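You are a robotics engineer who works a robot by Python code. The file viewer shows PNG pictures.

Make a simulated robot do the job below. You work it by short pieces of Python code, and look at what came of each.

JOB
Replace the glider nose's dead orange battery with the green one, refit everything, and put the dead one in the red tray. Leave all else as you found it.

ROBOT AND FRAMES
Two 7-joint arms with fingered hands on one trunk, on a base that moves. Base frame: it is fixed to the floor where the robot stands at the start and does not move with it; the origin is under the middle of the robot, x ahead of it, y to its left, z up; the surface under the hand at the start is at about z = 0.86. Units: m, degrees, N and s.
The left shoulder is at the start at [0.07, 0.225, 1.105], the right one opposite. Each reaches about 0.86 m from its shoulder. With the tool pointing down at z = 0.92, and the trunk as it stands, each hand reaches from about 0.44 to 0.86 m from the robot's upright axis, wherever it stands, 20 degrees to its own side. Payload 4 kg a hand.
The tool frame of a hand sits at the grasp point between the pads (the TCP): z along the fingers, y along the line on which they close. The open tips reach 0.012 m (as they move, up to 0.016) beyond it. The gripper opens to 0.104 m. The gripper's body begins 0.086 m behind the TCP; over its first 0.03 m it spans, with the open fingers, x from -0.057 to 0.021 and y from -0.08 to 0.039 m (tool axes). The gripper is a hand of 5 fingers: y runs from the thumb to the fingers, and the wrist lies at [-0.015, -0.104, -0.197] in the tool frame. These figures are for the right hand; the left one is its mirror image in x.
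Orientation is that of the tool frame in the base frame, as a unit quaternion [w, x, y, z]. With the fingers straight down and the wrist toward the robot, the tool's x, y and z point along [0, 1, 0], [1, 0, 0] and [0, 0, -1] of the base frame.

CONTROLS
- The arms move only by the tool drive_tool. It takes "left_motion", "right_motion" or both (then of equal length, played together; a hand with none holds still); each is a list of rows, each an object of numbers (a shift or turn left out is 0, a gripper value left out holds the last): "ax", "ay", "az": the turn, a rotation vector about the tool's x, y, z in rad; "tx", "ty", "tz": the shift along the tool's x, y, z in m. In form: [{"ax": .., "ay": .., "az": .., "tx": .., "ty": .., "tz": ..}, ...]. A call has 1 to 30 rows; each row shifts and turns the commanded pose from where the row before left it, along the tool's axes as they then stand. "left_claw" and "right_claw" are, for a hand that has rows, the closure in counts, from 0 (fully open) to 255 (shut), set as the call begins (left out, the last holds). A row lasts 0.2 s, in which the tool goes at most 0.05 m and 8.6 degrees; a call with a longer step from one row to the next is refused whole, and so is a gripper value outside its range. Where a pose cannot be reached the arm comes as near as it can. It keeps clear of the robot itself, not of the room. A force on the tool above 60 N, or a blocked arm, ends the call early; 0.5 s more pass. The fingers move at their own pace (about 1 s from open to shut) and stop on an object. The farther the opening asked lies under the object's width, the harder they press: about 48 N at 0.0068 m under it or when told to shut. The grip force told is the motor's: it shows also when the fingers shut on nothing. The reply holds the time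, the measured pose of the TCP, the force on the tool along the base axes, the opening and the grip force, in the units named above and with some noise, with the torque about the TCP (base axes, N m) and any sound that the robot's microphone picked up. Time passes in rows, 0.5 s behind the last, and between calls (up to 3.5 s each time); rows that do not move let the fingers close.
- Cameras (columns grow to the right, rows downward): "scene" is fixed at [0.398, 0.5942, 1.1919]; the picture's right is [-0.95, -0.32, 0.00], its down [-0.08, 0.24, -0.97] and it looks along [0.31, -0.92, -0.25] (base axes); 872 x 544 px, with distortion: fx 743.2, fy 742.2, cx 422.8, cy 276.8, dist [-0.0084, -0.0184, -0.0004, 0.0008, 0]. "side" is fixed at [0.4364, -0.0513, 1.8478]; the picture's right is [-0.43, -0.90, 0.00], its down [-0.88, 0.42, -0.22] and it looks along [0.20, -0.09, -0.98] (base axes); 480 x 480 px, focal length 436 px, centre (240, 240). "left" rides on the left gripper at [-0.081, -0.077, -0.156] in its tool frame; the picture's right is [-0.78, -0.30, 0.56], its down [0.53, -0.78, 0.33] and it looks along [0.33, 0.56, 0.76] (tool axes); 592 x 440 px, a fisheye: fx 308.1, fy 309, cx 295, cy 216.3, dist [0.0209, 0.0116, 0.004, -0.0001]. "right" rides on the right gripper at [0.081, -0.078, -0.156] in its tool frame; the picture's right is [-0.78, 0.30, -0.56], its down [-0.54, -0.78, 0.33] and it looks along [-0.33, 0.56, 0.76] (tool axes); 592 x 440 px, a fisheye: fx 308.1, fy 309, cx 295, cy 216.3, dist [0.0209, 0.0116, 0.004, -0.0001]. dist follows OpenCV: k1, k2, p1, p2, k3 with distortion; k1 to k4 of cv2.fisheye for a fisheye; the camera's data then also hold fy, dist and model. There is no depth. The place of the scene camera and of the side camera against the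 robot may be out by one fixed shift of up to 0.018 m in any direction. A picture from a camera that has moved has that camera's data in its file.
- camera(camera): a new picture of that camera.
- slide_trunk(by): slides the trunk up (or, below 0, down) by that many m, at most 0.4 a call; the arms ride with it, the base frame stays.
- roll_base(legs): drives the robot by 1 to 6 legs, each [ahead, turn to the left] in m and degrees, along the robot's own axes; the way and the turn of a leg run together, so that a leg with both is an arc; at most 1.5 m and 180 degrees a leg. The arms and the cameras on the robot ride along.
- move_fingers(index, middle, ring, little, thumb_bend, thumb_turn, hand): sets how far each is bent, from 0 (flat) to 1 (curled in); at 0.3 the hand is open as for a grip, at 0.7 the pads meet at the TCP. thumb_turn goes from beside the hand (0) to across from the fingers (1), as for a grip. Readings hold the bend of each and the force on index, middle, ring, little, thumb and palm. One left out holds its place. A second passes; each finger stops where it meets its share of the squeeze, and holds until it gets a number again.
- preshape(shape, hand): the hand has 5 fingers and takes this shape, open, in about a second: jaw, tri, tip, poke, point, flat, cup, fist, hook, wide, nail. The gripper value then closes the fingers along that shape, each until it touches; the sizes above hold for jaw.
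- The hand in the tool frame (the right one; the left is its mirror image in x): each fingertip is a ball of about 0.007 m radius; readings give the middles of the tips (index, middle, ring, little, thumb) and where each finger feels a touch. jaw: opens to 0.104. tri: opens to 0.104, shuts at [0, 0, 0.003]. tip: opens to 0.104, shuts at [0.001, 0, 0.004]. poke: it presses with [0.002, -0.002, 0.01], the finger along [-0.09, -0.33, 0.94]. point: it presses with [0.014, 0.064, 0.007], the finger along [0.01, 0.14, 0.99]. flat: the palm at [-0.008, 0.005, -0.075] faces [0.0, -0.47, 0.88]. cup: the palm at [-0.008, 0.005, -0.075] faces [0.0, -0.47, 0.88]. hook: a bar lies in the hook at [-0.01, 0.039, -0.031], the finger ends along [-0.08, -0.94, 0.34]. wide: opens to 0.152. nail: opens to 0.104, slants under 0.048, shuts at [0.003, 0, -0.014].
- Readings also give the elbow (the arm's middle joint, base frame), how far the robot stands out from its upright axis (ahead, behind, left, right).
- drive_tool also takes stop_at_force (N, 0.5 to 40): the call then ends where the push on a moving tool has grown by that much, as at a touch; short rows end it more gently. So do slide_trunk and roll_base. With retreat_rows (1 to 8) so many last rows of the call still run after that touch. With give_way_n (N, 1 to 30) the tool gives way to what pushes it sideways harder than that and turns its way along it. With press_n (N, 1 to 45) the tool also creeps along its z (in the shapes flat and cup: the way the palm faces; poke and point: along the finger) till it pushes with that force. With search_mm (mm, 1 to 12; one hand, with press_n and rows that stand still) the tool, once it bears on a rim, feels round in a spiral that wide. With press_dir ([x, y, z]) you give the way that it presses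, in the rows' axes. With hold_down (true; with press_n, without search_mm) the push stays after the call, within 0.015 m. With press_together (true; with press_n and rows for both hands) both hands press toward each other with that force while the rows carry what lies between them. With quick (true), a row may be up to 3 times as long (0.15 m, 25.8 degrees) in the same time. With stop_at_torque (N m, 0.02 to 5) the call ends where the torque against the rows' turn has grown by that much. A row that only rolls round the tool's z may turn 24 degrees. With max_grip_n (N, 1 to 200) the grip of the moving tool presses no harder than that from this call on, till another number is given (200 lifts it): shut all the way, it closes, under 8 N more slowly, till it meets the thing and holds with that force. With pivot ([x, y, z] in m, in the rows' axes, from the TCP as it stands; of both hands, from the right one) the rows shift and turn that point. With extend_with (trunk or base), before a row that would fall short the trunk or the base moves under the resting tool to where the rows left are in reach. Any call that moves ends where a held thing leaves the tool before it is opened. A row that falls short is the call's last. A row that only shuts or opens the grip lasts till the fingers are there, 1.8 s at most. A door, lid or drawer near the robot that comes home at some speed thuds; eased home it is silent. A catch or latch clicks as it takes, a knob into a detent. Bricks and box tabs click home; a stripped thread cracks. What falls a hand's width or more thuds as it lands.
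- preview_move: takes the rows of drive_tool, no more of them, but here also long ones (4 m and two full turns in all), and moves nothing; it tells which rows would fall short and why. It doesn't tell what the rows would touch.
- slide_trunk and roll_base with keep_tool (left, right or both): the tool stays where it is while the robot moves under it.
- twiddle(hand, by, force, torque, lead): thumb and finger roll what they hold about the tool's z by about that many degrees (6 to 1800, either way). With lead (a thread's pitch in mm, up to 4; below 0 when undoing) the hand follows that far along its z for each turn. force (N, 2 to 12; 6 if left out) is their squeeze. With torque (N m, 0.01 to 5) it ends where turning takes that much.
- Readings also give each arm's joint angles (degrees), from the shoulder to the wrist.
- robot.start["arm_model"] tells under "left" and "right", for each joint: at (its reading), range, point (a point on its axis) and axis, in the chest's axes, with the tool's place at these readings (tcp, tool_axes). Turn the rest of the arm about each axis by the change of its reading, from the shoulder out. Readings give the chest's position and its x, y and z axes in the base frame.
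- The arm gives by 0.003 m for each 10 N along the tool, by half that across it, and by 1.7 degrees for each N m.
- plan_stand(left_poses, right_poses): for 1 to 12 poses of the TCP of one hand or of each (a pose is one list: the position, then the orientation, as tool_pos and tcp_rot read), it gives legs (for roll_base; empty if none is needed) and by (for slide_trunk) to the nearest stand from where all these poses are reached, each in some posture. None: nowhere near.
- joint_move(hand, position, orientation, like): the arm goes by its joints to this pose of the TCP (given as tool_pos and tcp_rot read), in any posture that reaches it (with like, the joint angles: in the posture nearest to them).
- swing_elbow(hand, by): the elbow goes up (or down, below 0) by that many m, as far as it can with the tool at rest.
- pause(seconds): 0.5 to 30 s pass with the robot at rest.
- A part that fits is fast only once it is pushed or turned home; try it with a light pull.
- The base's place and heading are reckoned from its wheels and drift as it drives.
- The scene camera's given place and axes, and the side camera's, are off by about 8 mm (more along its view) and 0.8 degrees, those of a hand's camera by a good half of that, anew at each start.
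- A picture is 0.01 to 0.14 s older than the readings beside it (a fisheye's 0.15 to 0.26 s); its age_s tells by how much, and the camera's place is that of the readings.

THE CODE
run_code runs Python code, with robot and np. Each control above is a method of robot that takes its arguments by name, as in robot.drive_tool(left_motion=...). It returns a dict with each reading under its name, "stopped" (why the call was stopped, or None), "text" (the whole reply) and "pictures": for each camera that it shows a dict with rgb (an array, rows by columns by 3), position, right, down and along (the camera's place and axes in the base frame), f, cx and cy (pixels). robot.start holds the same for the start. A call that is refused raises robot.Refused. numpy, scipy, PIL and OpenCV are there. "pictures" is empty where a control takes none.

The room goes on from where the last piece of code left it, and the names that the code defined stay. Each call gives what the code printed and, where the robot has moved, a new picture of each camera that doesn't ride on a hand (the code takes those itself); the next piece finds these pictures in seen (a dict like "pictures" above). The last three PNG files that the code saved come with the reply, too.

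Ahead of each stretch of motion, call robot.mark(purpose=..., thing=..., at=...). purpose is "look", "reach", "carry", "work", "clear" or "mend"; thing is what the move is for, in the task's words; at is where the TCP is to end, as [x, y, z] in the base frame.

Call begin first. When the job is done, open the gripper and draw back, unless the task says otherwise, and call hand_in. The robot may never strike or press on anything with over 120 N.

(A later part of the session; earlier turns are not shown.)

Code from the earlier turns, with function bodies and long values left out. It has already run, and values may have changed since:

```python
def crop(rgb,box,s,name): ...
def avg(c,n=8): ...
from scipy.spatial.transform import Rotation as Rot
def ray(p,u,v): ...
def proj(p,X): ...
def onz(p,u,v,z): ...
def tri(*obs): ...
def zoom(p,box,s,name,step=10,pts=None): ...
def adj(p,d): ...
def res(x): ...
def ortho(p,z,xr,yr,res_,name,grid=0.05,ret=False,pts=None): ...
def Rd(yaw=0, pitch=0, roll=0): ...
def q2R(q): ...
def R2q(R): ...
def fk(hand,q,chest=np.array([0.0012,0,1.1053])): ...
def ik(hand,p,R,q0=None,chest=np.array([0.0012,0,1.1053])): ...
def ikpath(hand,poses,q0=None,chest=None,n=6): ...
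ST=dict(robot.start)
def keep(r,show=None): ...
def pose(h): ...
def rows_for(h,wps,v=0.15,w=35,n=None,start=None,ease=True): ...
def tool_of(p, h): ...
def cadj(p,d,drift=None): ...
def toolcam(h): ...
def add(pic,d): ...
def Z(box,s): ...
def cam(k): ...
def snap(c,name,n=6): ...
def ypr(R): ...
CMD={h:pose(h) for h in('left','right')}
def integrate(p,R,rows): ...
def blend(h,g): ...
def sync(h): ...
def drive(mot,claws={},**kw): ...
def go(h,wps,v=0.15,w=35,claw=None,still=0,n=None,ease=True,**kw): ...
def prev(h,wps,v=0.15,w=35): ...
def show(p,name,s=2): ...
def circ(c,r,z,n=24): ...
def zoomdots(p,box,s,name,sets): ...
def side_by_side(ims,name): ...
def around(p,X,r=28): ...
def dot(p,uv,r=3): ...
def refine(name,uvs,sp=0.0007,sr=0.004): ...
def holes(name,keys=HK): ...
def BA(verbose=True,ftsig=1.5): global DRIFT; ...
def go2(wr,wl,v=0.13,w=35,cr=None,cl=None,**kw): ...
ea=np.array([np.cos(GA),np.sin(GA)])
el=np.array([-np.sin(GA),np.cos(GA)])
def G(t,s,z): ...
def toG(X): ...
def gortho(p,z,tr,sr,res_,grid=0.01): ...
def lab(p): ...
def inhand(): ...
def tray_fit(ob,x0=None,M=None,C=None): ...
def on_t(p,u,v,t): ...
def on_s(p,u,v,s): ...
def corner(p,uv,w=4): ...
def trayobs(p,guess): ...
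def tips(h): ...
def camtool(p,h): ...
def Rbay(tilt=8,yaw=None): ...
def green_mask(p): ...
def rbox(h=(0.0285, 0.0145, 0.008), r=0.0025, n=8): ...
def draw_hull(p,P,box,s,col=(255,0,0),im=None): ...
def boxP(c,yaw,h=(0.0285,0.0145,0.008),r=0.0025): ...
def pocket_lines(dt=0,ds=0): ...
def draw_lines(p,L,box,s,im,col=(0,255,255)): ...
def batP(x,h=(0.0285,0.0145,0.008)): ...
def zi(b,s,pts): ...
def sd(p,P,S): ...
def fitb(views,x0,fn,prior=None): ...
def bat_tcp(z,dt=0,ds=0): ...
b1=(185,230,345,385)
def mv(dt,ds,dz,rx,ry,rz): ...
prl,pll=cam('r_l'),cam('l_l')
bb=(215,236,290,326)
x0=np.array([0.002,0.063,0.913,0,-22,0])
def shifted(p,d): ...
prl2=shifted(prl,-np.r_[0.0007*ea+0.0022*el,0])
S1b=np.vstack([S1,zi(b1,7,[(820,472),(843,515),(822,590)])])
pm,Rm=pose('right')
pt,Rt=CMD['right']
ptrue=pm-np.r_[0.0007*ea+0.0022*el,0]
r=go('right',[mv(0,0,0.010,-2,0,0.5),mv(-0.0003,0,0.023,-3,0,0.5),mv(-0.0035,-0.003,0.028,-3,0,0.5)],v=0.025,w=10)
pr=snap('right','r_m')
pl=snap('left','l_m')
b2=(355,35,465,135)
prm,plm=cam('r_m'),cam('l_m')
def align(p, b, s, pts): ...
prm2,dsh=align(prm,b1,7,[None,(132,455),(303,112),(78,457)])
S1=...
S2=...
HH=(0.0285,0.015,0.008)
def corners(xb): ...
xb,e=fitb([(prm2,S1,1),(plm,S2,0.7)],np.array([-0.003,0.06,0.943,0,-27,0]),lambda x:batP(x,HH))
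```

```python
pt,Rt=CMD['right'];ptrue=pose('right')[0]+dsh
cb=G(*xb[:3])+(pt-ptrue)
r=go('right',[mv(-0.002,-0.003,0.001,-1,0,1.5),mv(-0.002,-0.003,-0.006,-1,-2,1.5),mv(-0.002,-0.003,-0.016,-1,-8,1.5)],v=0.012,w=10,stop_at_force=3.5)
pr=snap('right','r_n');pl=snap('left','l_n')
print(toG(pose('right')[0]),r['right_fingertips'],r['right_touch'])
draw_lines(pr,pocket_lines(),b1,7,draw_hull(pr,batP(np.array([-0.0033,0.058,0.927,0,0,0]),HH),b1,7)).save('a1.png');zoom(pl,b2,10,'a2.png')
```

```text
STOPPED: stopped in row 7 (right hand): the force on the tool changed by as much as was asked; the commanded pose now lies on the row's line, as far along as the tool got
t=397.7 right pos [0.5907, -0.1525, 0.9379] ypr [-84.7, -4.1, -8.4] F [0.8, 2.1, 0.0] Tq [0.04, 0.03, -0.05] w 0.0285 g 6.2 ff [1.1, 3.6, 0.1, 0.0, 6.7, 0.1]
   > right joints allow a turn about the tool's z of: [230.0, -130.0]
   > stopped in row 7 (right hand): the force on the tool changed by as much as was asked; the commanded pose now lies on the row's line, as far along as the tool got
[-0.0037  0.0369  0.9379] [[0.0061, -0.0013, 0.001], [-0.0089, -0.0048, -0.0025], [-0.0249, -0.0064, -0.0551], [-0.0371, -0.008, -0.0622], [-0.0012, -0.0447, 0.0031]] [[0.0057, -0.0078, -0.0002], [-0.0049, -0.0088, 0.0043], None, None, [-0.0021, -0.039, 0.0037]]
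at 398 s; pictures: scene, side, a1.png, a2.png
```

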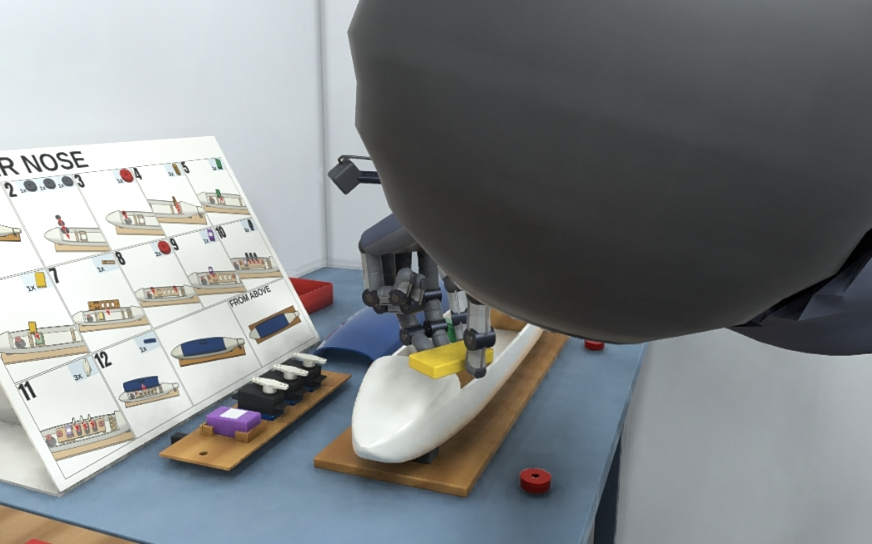

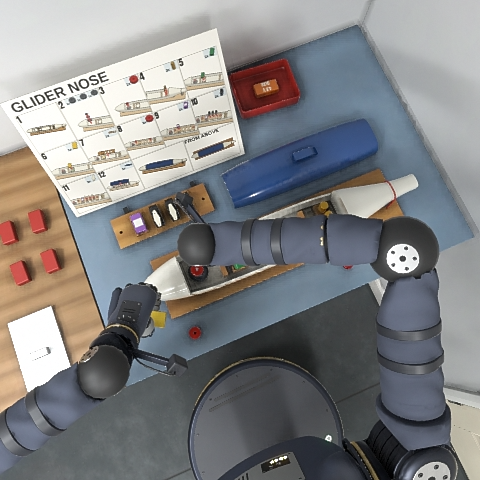

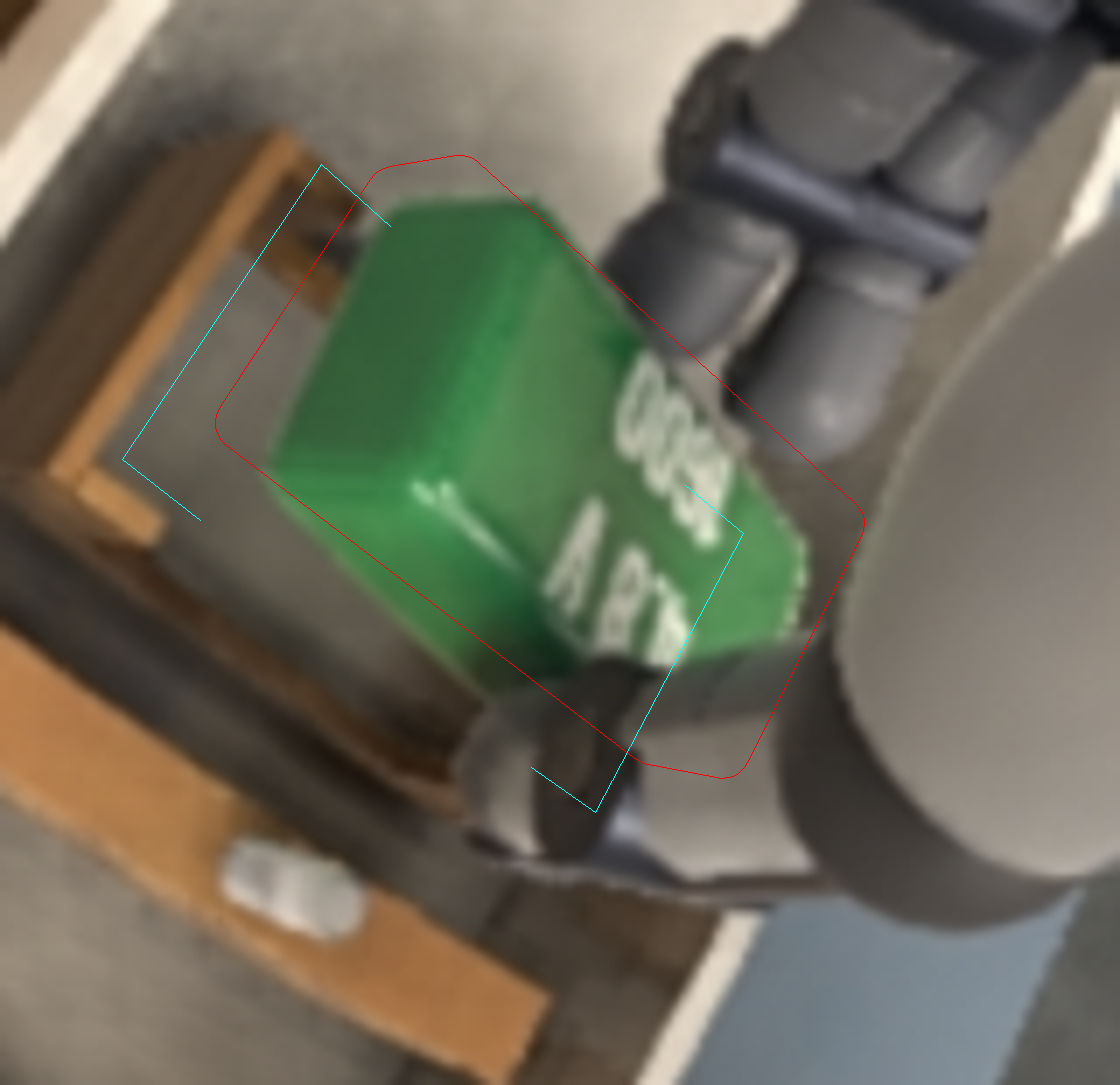

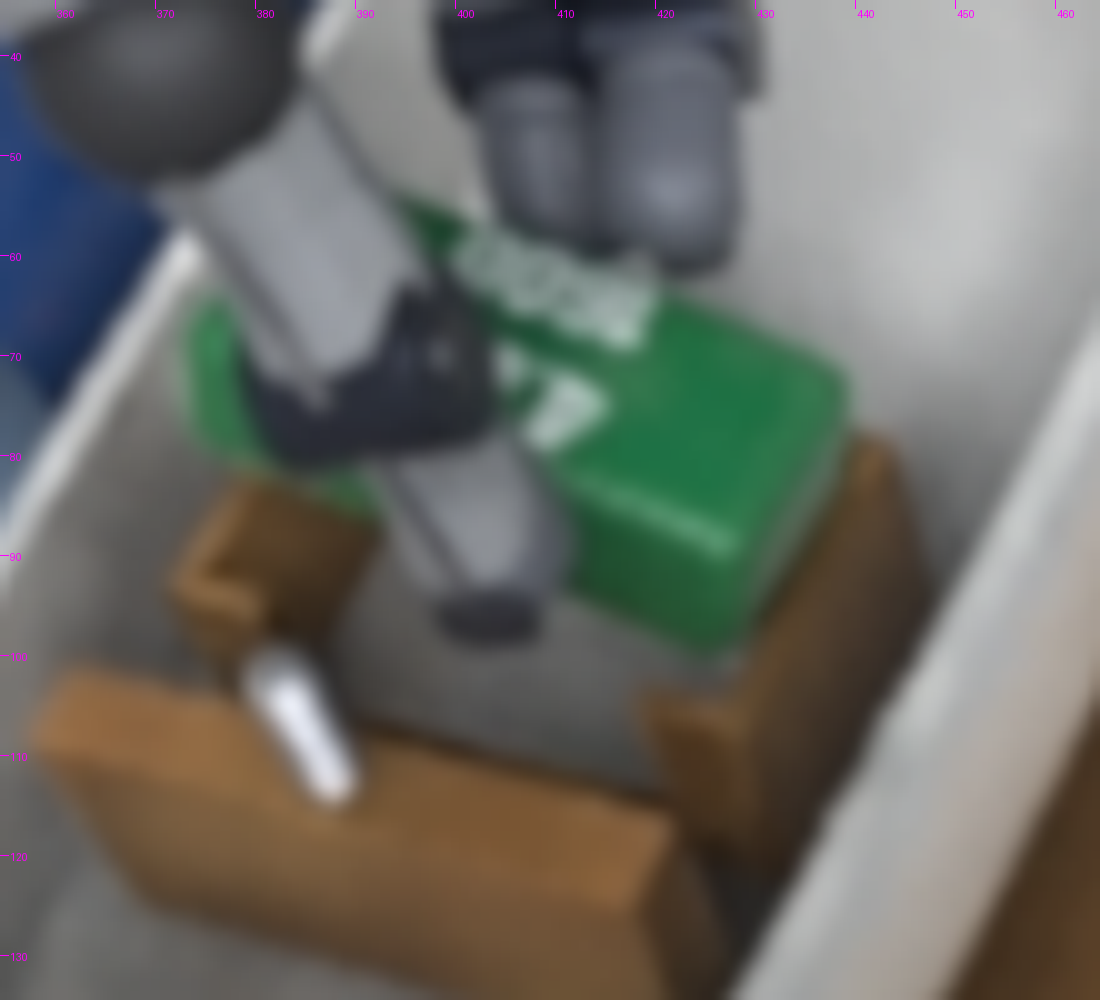

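```python
prn,pln=cam('r_n'),cam('l_n')
prn2,dsh=align(prn,b1,7,[None,(100,462),(283,128),(48,465)])
S1=zi(b1,7,[(400,203),(470,198),(530,196),(570,245),(650,345),(750,460),(800,540),(806,580),(790,630),(370,245),(320,350),(268,460),(268,490),(350,575),(420,642),(470,688)])
S2=zi(b2,10,[(400,192),(480,222),(700,308),(830,360),(852,400),(815,500),(750,610),(715,655),(650,630),(580,600),(195,300),(183,350),(195,430),(250,470),(370,515)])+[2.4,-0.2]
xb,e=fitb([(prn2,S1,1),(pln,S2,0.7)],np.array([-0.003,0.06,0.933,0,-15,0]),lambda x:batP(x,HH));corners(xb);print(e)
print(toG(pose('right')[0]+dsh),toG(CMD['right'][0]))
Rb_=Rot.from_rotvec(np.radians(xb[3:])).as_matrix()
for q in tips('right')[[0,1,4]]: print('tip in battery frame',np.round(Rb_.T@(toG(q+dsh)-xb[:3]),4))
draw_lines(prn2,pocket_lines(),b1,7,draw_hull(prn2,batP(xb,HH),b1,7)).save('a2.png')
draw_lines(pln,pocket_lines(),b2,10,draw_hull(pln,batP(xb,HH),b2,10)).save('a3.png')
print(ST['right_bend'])
```

```text
shift t,s -0.0017 -0.0019
[-0.0036  0.0618  0.9348] [ 13.5 -16.8   1.7] width axis [-3.6 55.7 12.9]
   [[0.0269, 0.0489, 0.9323], [0.025, 0.0781, 0.939]]
   [[-0.0277, 0.0492, 0.9158], [-0.0296, 0.0784, 0.9225]]
0.39019600913773517
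[-0.0055  0.035   0.9379] [-0.0038  0.0366  0.9379]
tip in battery frame [ 0.0041 -0.0238  0.0058]
tip in battery frame [-0.0081 -0.0205  0.0152]
tip in battery frame [-0.0081  0.0182  0.0017]
[0.73, 0.74, 0.95, 0.97, 0.48, 1.0]
at 398 s; pictures: a2.png, a3.png
```

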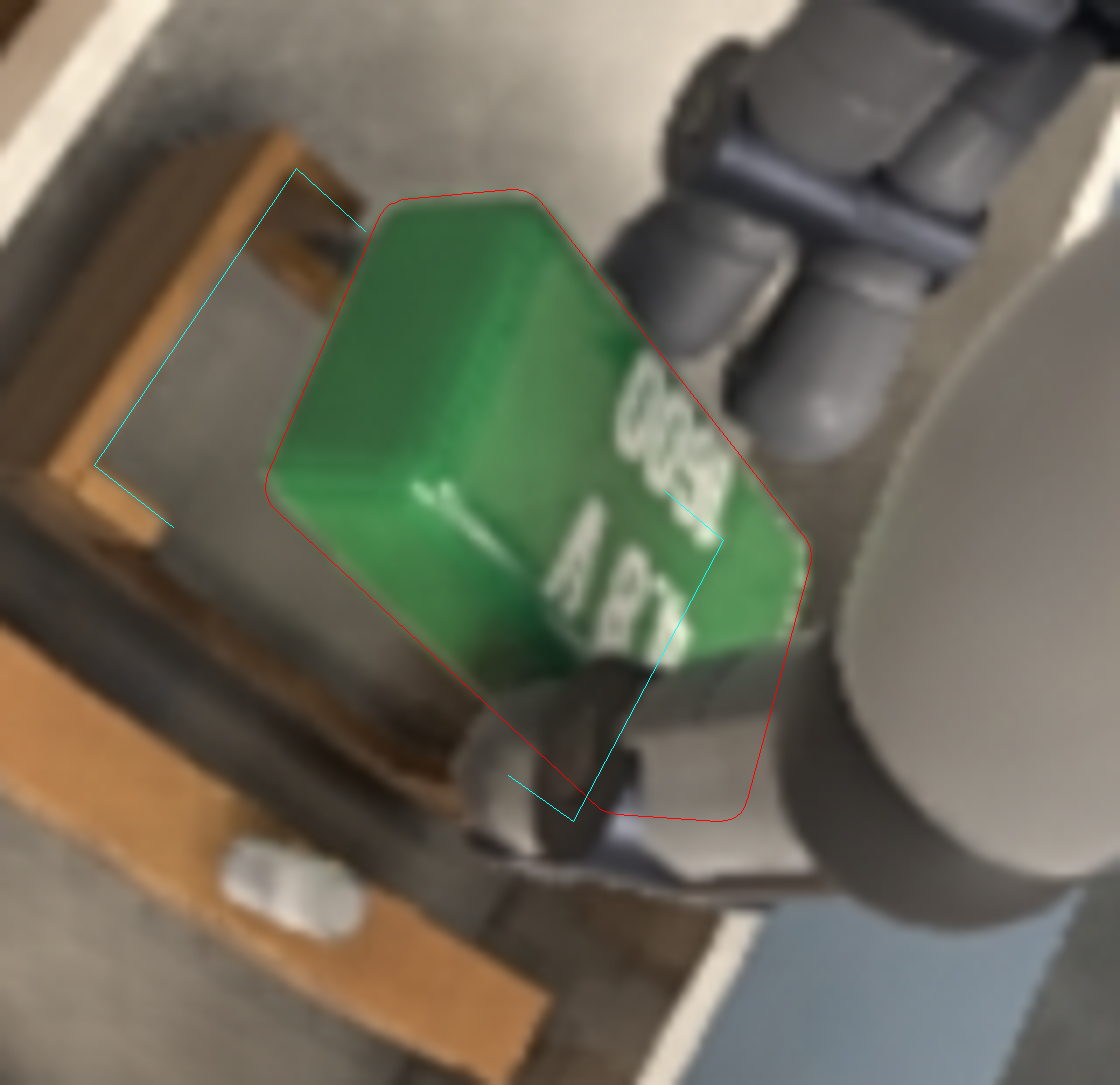

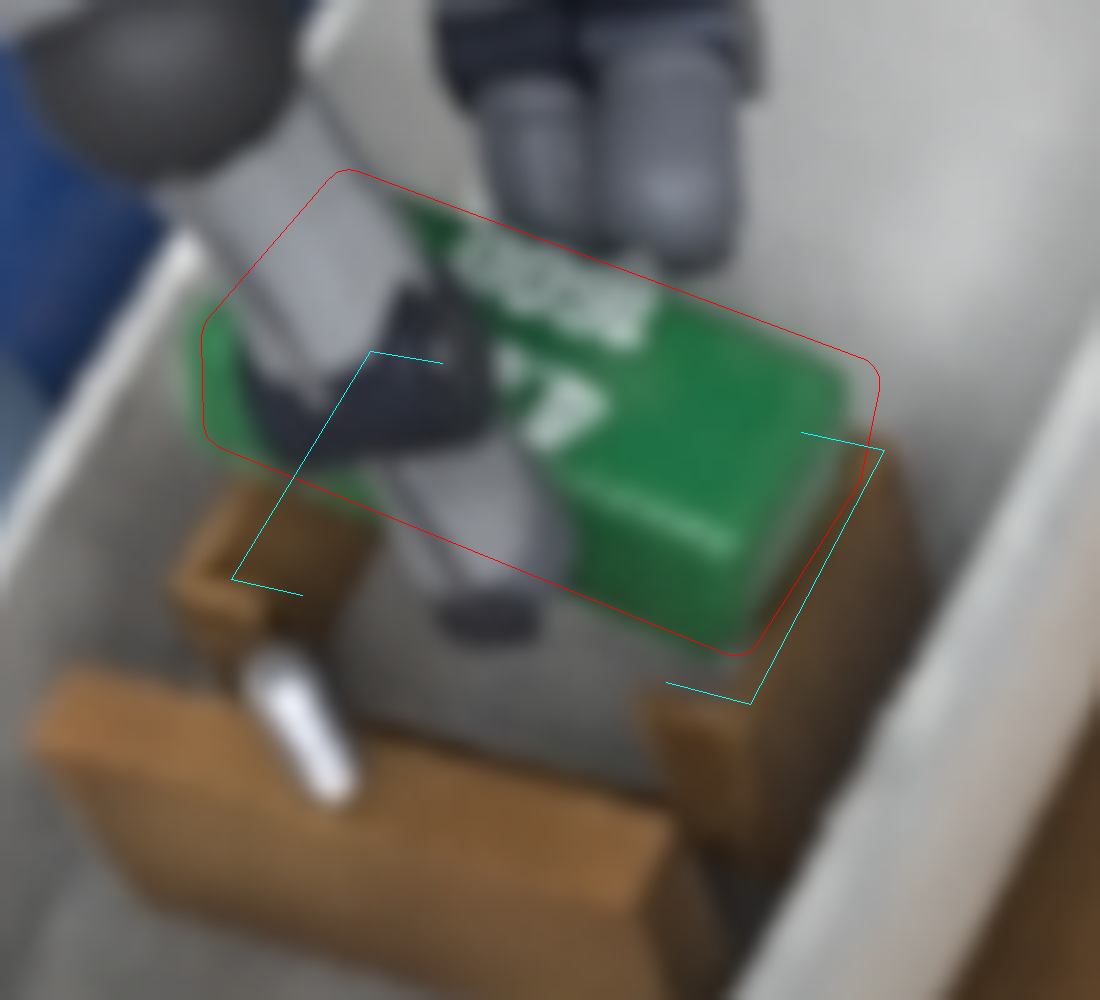

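```python
pt,Rt=CMD['right'];ptrue=pose('right')[0]+dsh
cb=G(*xb[:3])+(pt-ptrue)
robot.mark(purpose='mend',thing='green battery, slipped in the fingers',at=[float(x) for x in mv(0.003,-0.058,-0.03,0,0,0)[0]])
r=go('right',[mv(0.001,0.0025,0.002,0,1,0),mv(0.002,0.003,0.013,0,4,0)],v=0.015,w=10)
pr=snap('right','r_o');pl=snap('left','l_o')
print(toG(pose('right')[0]),r['right_fingertips'],r['right_touch'])
zoom(pr,b1,7,'a1.png');zoom(pl,b2,10,'a2.png')
gortho(cam('l_d'),0.895,(-0.06,0.06),(-0.11,0.11),0.0002).save('a3.png')
```

```text
t=399.3 right pos [0.5933, -0.1504, 0.9523] ypr [-84.7, -4.7, -11.5] F [0.4, -0.3, -1.2] Tq [0.0, 0.03, -0.02] w 0.0279 g 7.6 ff [2.0, 5.7, 0.0, 0.0, 7.3, 0.1]
   > right joints allow a turn about the tool's z of: [230.0, -130.0]
[-0.0012  0.0391  0.9523] [[0.006, -0.0014, 0.0014], [-0.0092, -0.0024, -0.0008], [-0.0249, -0.0064, -0.0551], [-0.0371, -0.008, -0.0622], [-0.0039, -0.0414, 0.0043]] [[0.0058, -0.0069, 0.0001], [-0.0041, -0.0069, 0.0047], None, None, [-0.0038, -0.0368, 0.0053]]
at 399 s; pictures: scene, side, a1.png, a2.png, a3.png
```

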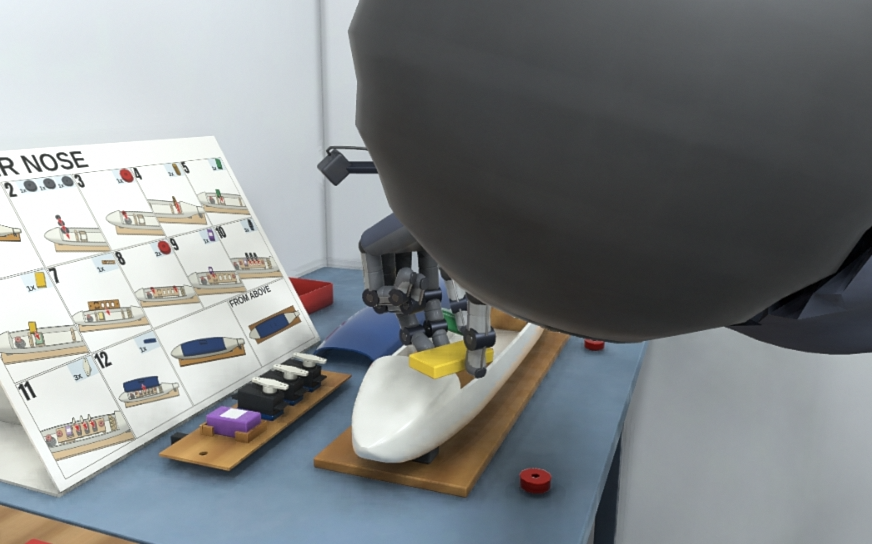

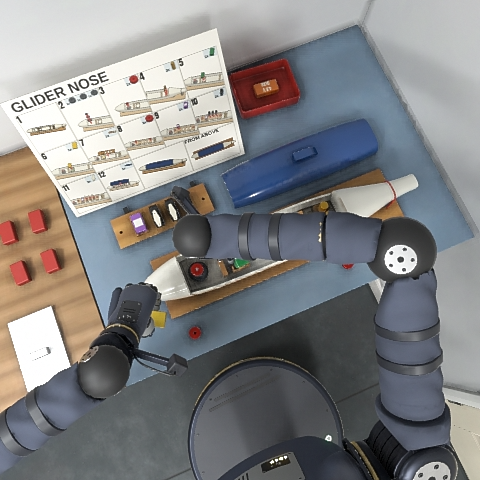

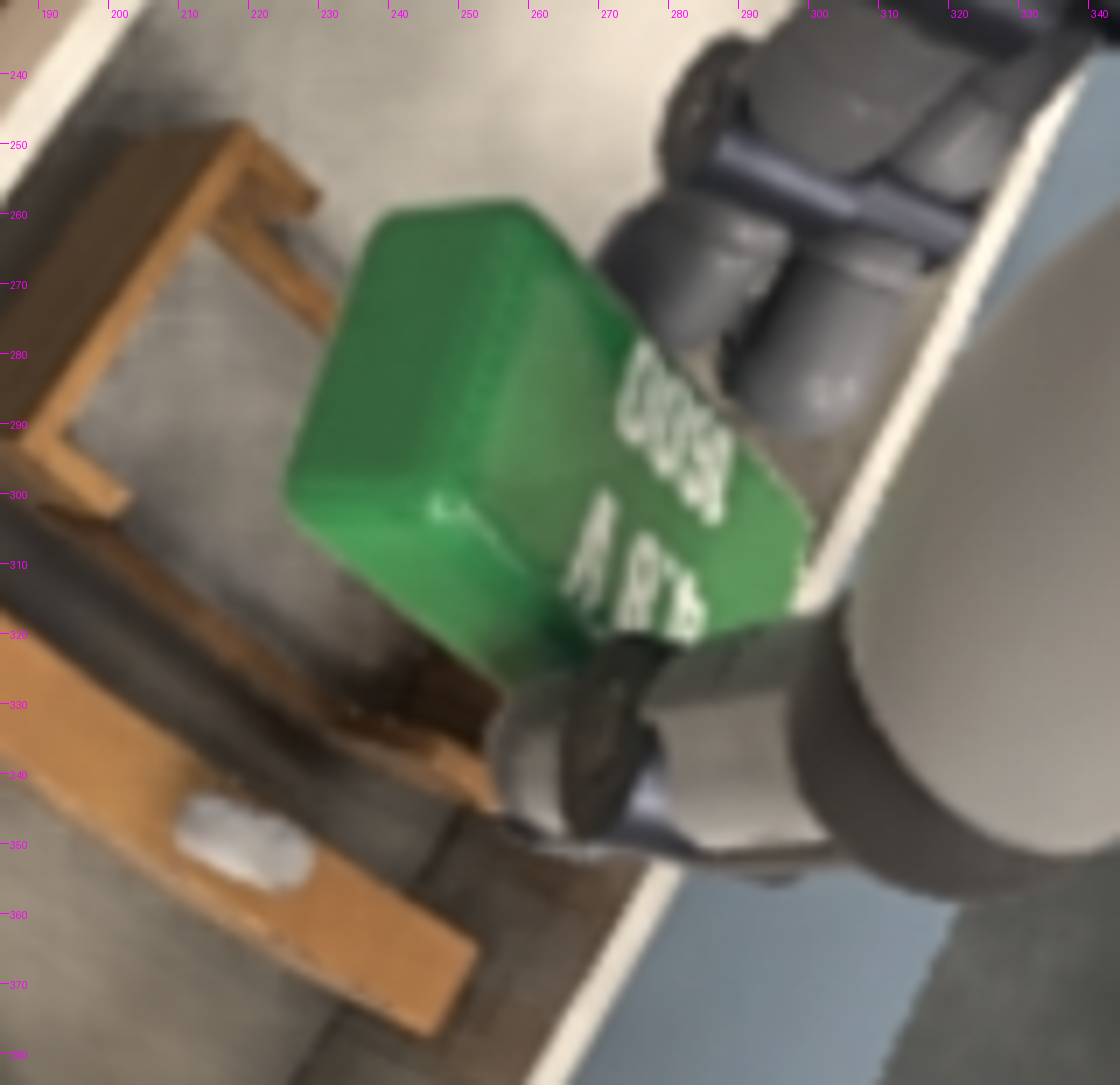

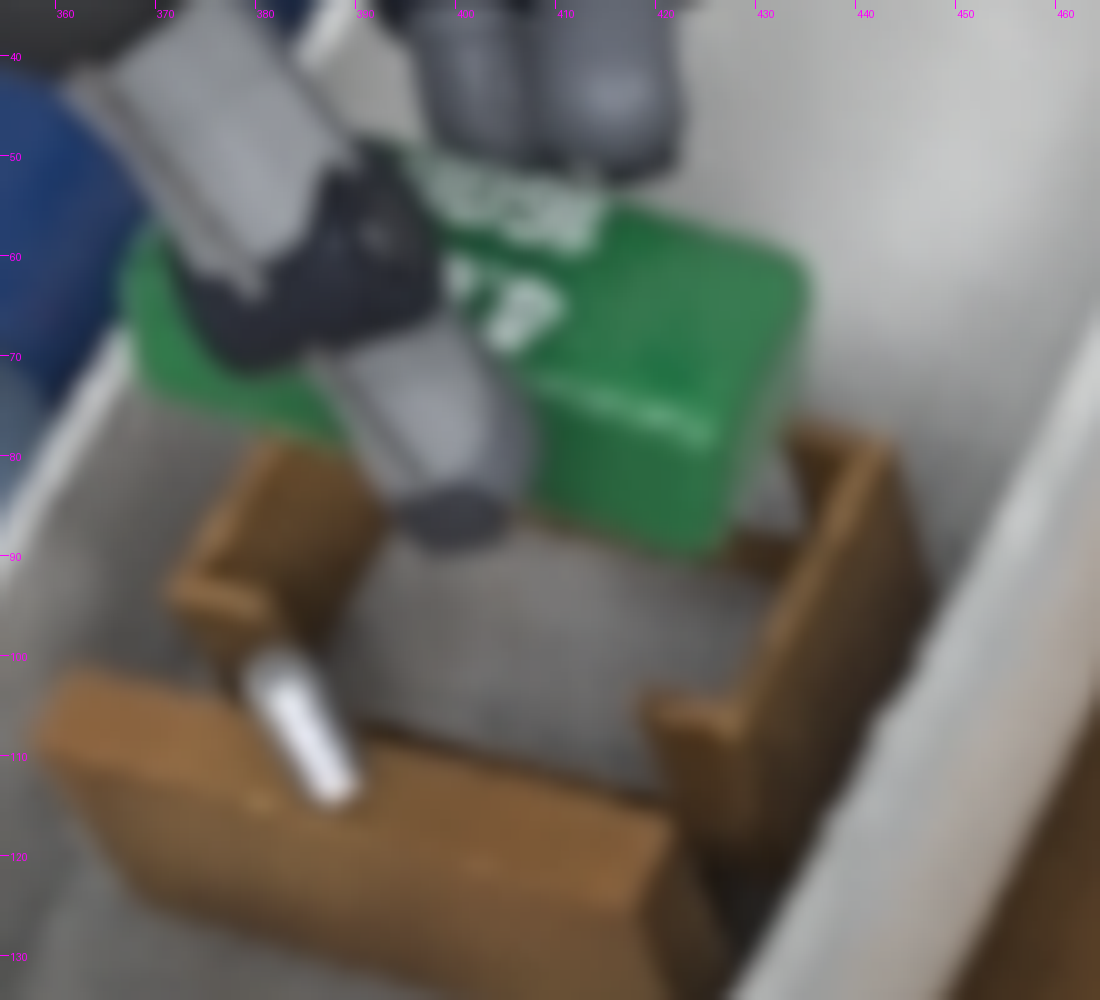

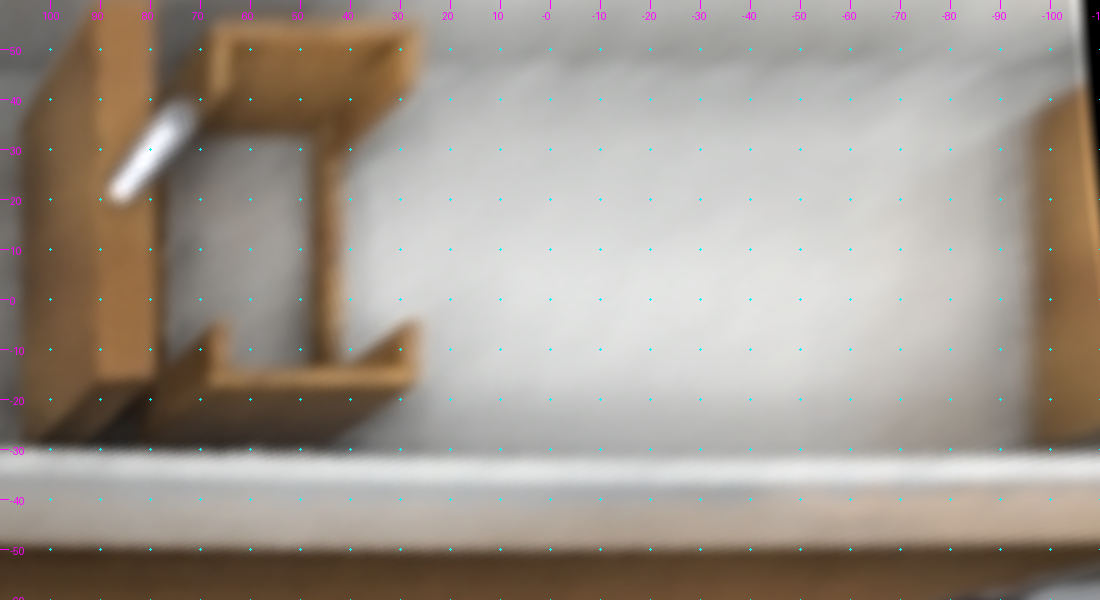

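```python
r=go('right',[mv(0.003,-0.030,0.013,-2,4,0),mv(0.003,-0.056,0.006,-5,4,0),mv(0.003,-0.058,-0.010,-5,4,0)],v=0.045,w=10)
r=go('right',[mv(0.003,-0.058,-0.030,-5,4,0)],v=0.015,stop_at_force=3)
pr=snap('right','r_p');pl=snap('left','l_p')
print(toG(pose('right')[0]),r['right_fingertips'],r['right_touch'])
zoom(pr,b1,7,'a1.png');zoom(pl,(375,15,485,115),10,'a2.png')
```

```text
t=401.7 right pos [0.5909, -0.2099, 0.9298] ypr [-84.7, 0.2, -12.7] F [0.0, -0.3, -1.5] Tq [-0.04, -0.01, -0.02] w 0.0279 g 7.8 ff [1.8, 5.6, 0.0, 0.0, 7.3, 0.0]
   > right joints allow a turn about the tool's z of: [230.0, -120.0]
STOPPED: stopped in row 8 (right hand): the force on the tool changed by as much as was asked; the commanded pose now lies on the row's line, as far along as the tool got
t=404.2 right pos [0.5918, -0.2098, 0.9115] ypr [-84.7, 0.1, -12.6] F [-0.5, 0.0, 2.6] Tq [0.0, 0.04, 0.05] w 0.0279 g 7.8 ff [2.0, 6.5, 0.0, 0.1, 7.3, 0.0]
   > right joints allow a turn about the tool's z of: [230.0, -120.0]
   > stopped in row 8 (right hand): the force on the tool changed by as much as was asked; the commanded pose now lies on the row's line, as far along as the tool got
[-3.000e-04 -2.030e-02  9.115e-01] [[0.006, -0.0014, 0.0014], [-0.0089, -0.0043, -0.0024], [-0.0249, -0.0064, -0.0551], [-0.0371, -0.008, -0.0622], [-0.0013, -0.0435, 0.0024]] [[0.0061, -0.007, 0.0004], [-0.0071, -0.0088, 0.0032], None, None, [-0.0021, -0.0381, 0.0037]]
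at 404 s; pictures: scene, side, a1.png, a2.png
```

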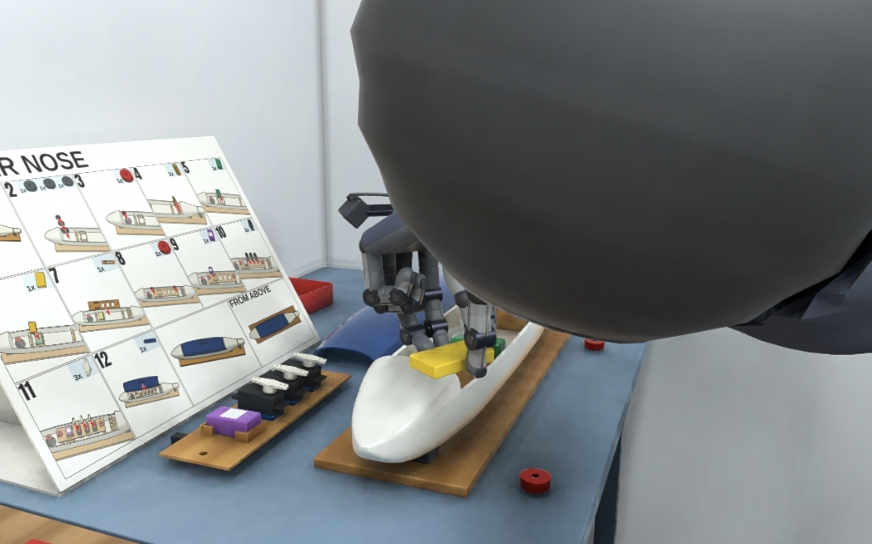

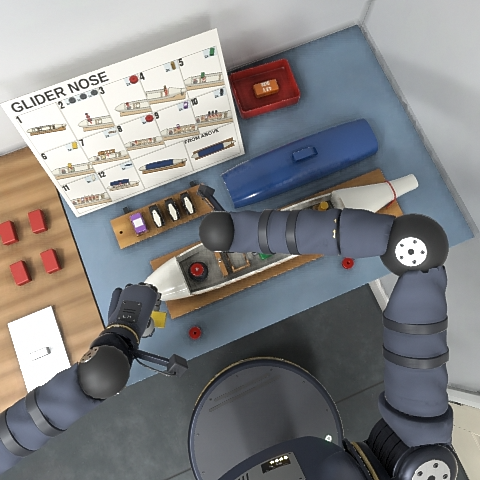

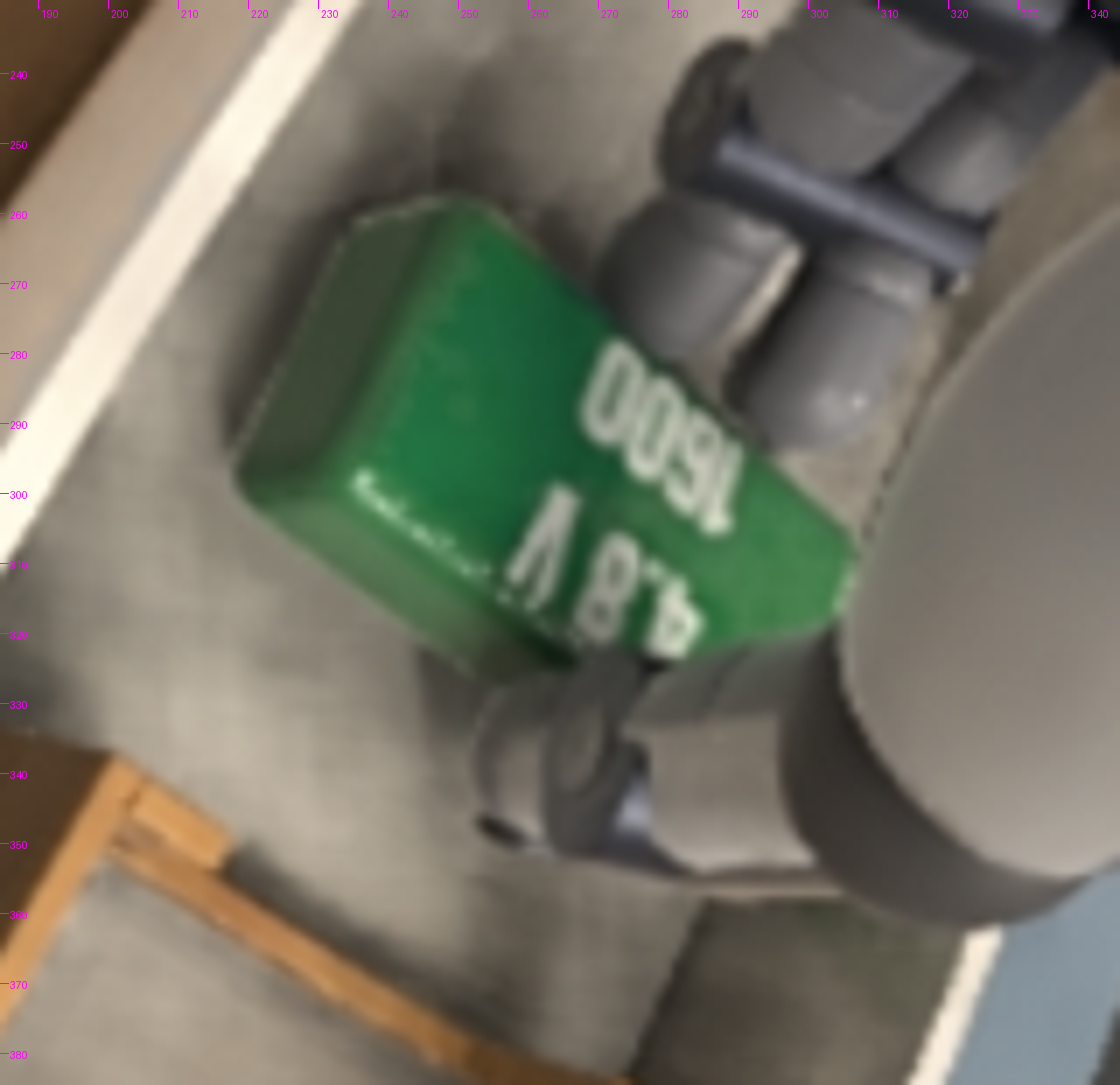

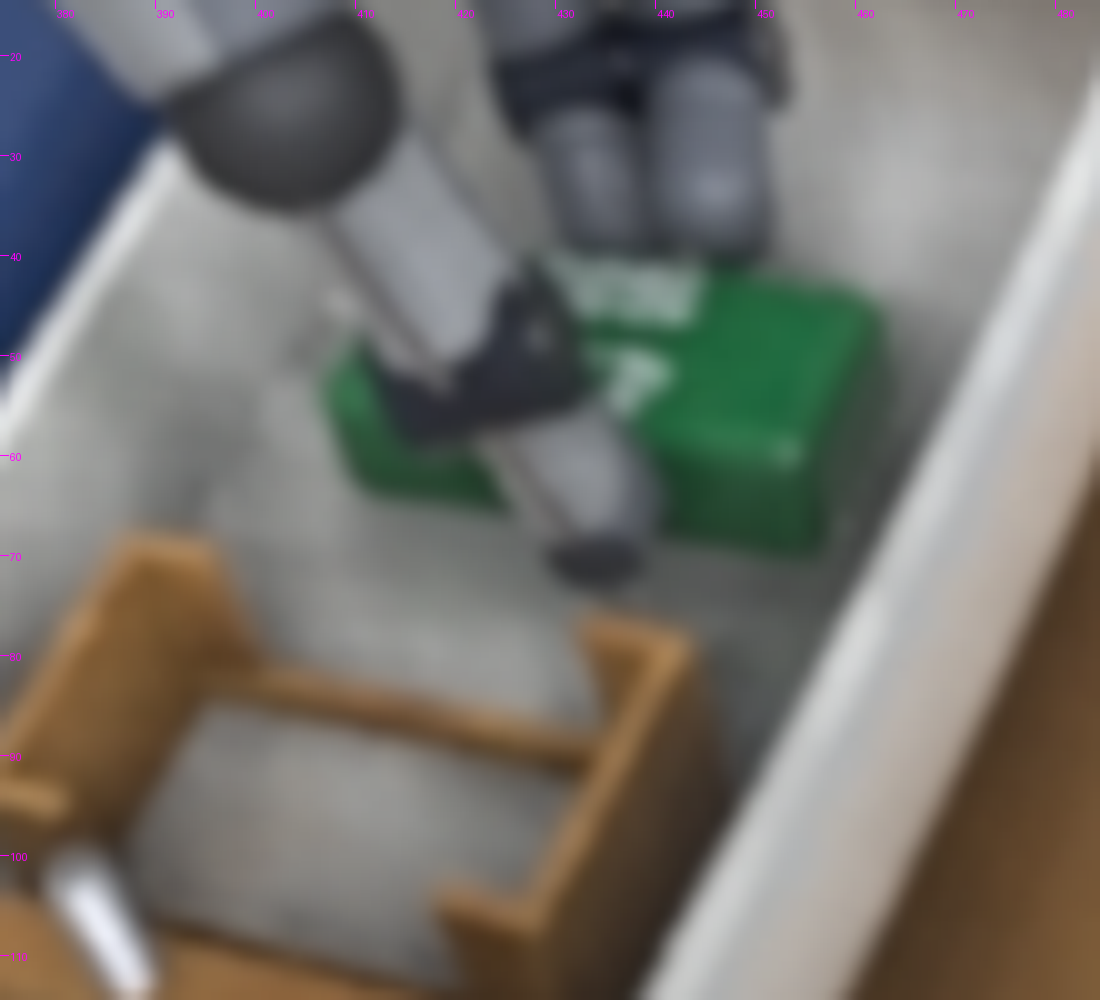

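```python
r=keep(robot.move_fingers(hand='right',index=0.68,middle=0.68,thumb_bend=0.39),'right');sync('right')
pr=snap('right','r_q');pl=snap('left','l_q')
print(toG(pose('right')[0]),r['right_fingertips'])
b3=(375,15,485,115);b4=(170,240,320,400)
zoom(pr,b4,7,'a1.png');zoom(pl,b3,10,'a2.png')
```

```text
t=405.4 right pos [0.5917, -0.2098, 0.9102] ypr [-84.7, 0.2, -12.7] F [0.9, -1.2, 0.0] Tq [-0.01, 0.0, -0.01] w 0.0428 g 0.0 ff [0.1, 0.0, 0.0, 0.1, 0.0, 0.0]
[-4.000e-04 -2.030e-02  9.102e-01] [[0.0059, 0.0099, 0.0041], [-0.01, 0.0101, 0.0044], [-0.0249, -0.0064, -0.0551], [-0.0371, -0.008, -0.0622], [-0.0028, -0.0483, 0.0035]]
at 405 s; pictures: scene, side, a1.png, a2.png
```

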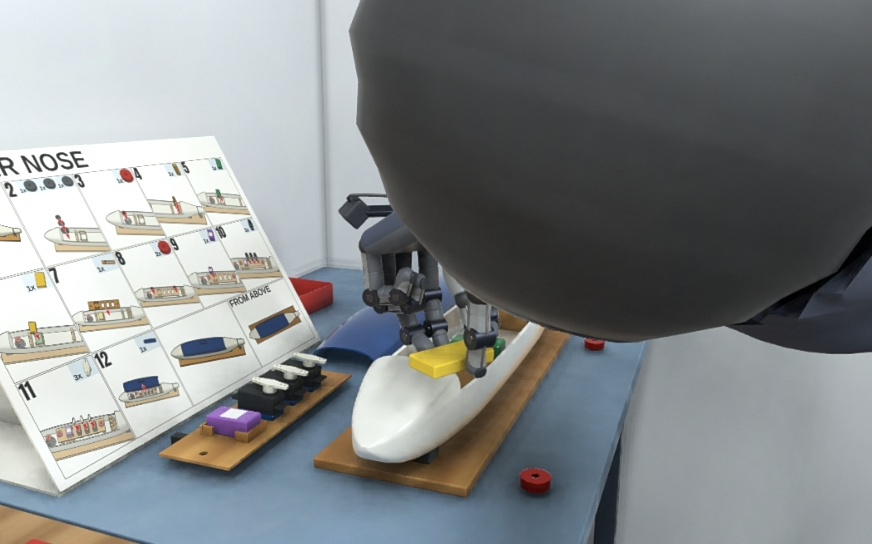

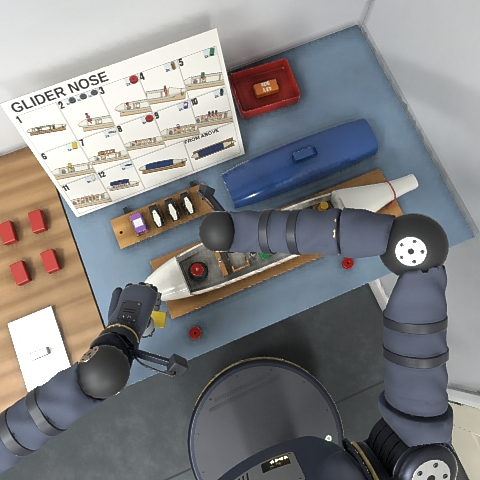

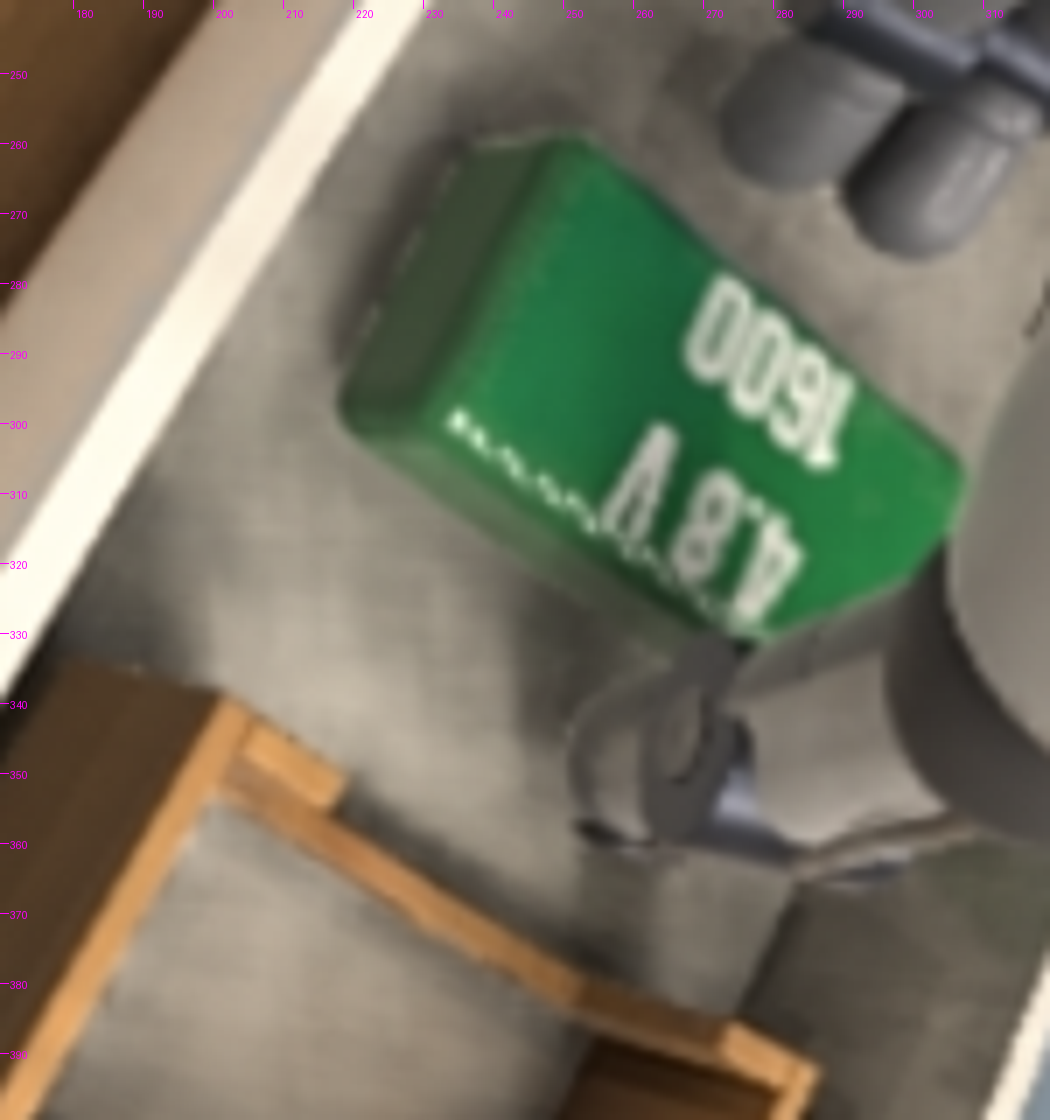

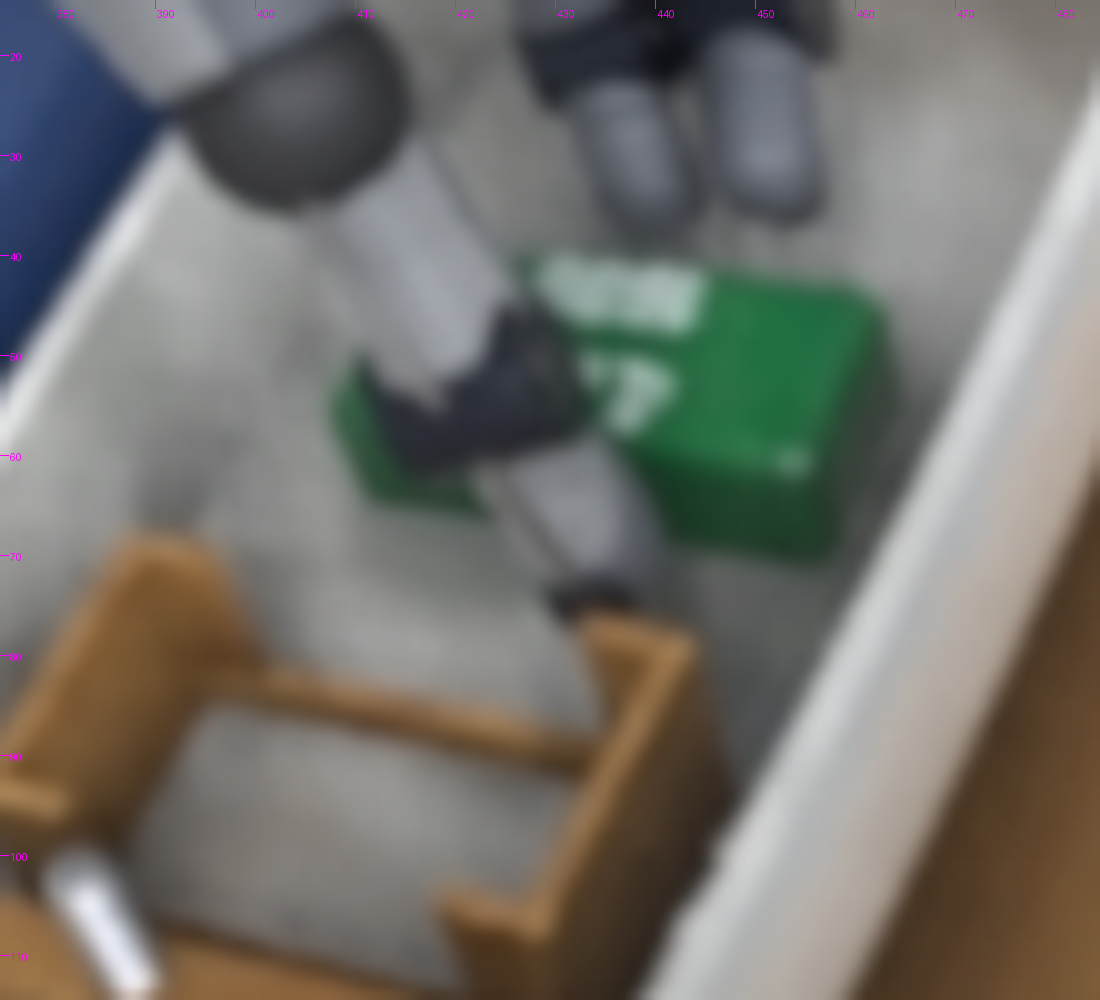

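```python
prq,plq=cam('r_q'),cam('l_q')
# pocket: rear-far outer, rear-near outer, rear-near inner
for uv in zi(b4,7,[(226,692),(822,1072),(783,1084),(348,779),(728,1022)]): print(np.round(toG(onz(prq,*uv,0.919)),4))
S1=zi(b4,7,[(480,140),(550,130),(585,135),(650,195),(760,288),(870,383),(950,450),(966,480),(950,530),(440,185),(390,285),(338,390),(345,425),(440,500),(520,562),(600,615)])
S2=zi(b3,10,[(530,252),(700,265),(850,285),(885,315),(898,400),(865,480),(830,555),(800,565),(690,545),(470,517),(375,500),(335,420),(350,365)])+[2.4,-0.2]
d=np.mean([G(0.0323,0.0443,0.919)-onz(prq,*zi(b4,7,[(226,692)])[0],0.919),G(-0.0327,0.0443,0.919)-onz(prq,*zi(b4,7,[(822,1072)])[0],0.919)],0);print(d[:2]@ea,d[:2]@el)
prq2=shifted(prq,d);dsh=d
for HH_ in [(0.0285,0.015,0.008),(0.028,0.0145,0.008),(0.028,0.015,0.0075),(0.0275,0.0145,0.0075)]:
    xb,e=fitb([(prq2,S1,1),(plq,S2,0.7)],np.array([-0.003,0.003,0.903,0,0,3]),lambda x:batP(x,HH_));print(HH_,np.round(xb[:3],4),np.round(xb[3:],1),e)
xb,e=fitb([(prq2,S1,1),(plq,S2,0.7)],np.array([-0.003,0.003,0.903,0,0,3]),lambda x:batP(x,HH))
draw_lines(prq2,pocket_lines(),b4,7,draw_hull(prq2,batP(xb,HH),b4,7)).save('a2.png')
print(toG(pose('right')[0]+dsh))
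```

```text
[0.0336 0.0454 0.919 ]
[-0.0314  0.0451  0.919 ]
[-0.0278  0.0477  0.919 ]
[0.0221 0.0455 0.919 ]
[-0.0194  0.0455  0.919 ]
-0.001323633455891337 -0.0009534292242555212
(0.0285, 0.015, 0.008) [-0.0022  0.0015  0.9035] [7.2 1.7 1.6] 0.5551916494875891
(0.028, 0.0145, 0.008) [-0.0017  0.0015  0.9035] [2.4 1.8 2. ] 0.43343438054650824
(0.028, 0.015, 0.0075) [-0.0019  0.0014  0.9032] [2.9 3.  1.2] 0.5474599036751954
(0.0275, 0.0145, 0.0075) [-0.0015  0.0014  0.9032] [-0.6  3.4  1.5] 0.5397395607148552
[-0.0018 -0.0213  0.9102]
at 405 s; pictures: a2.png
```

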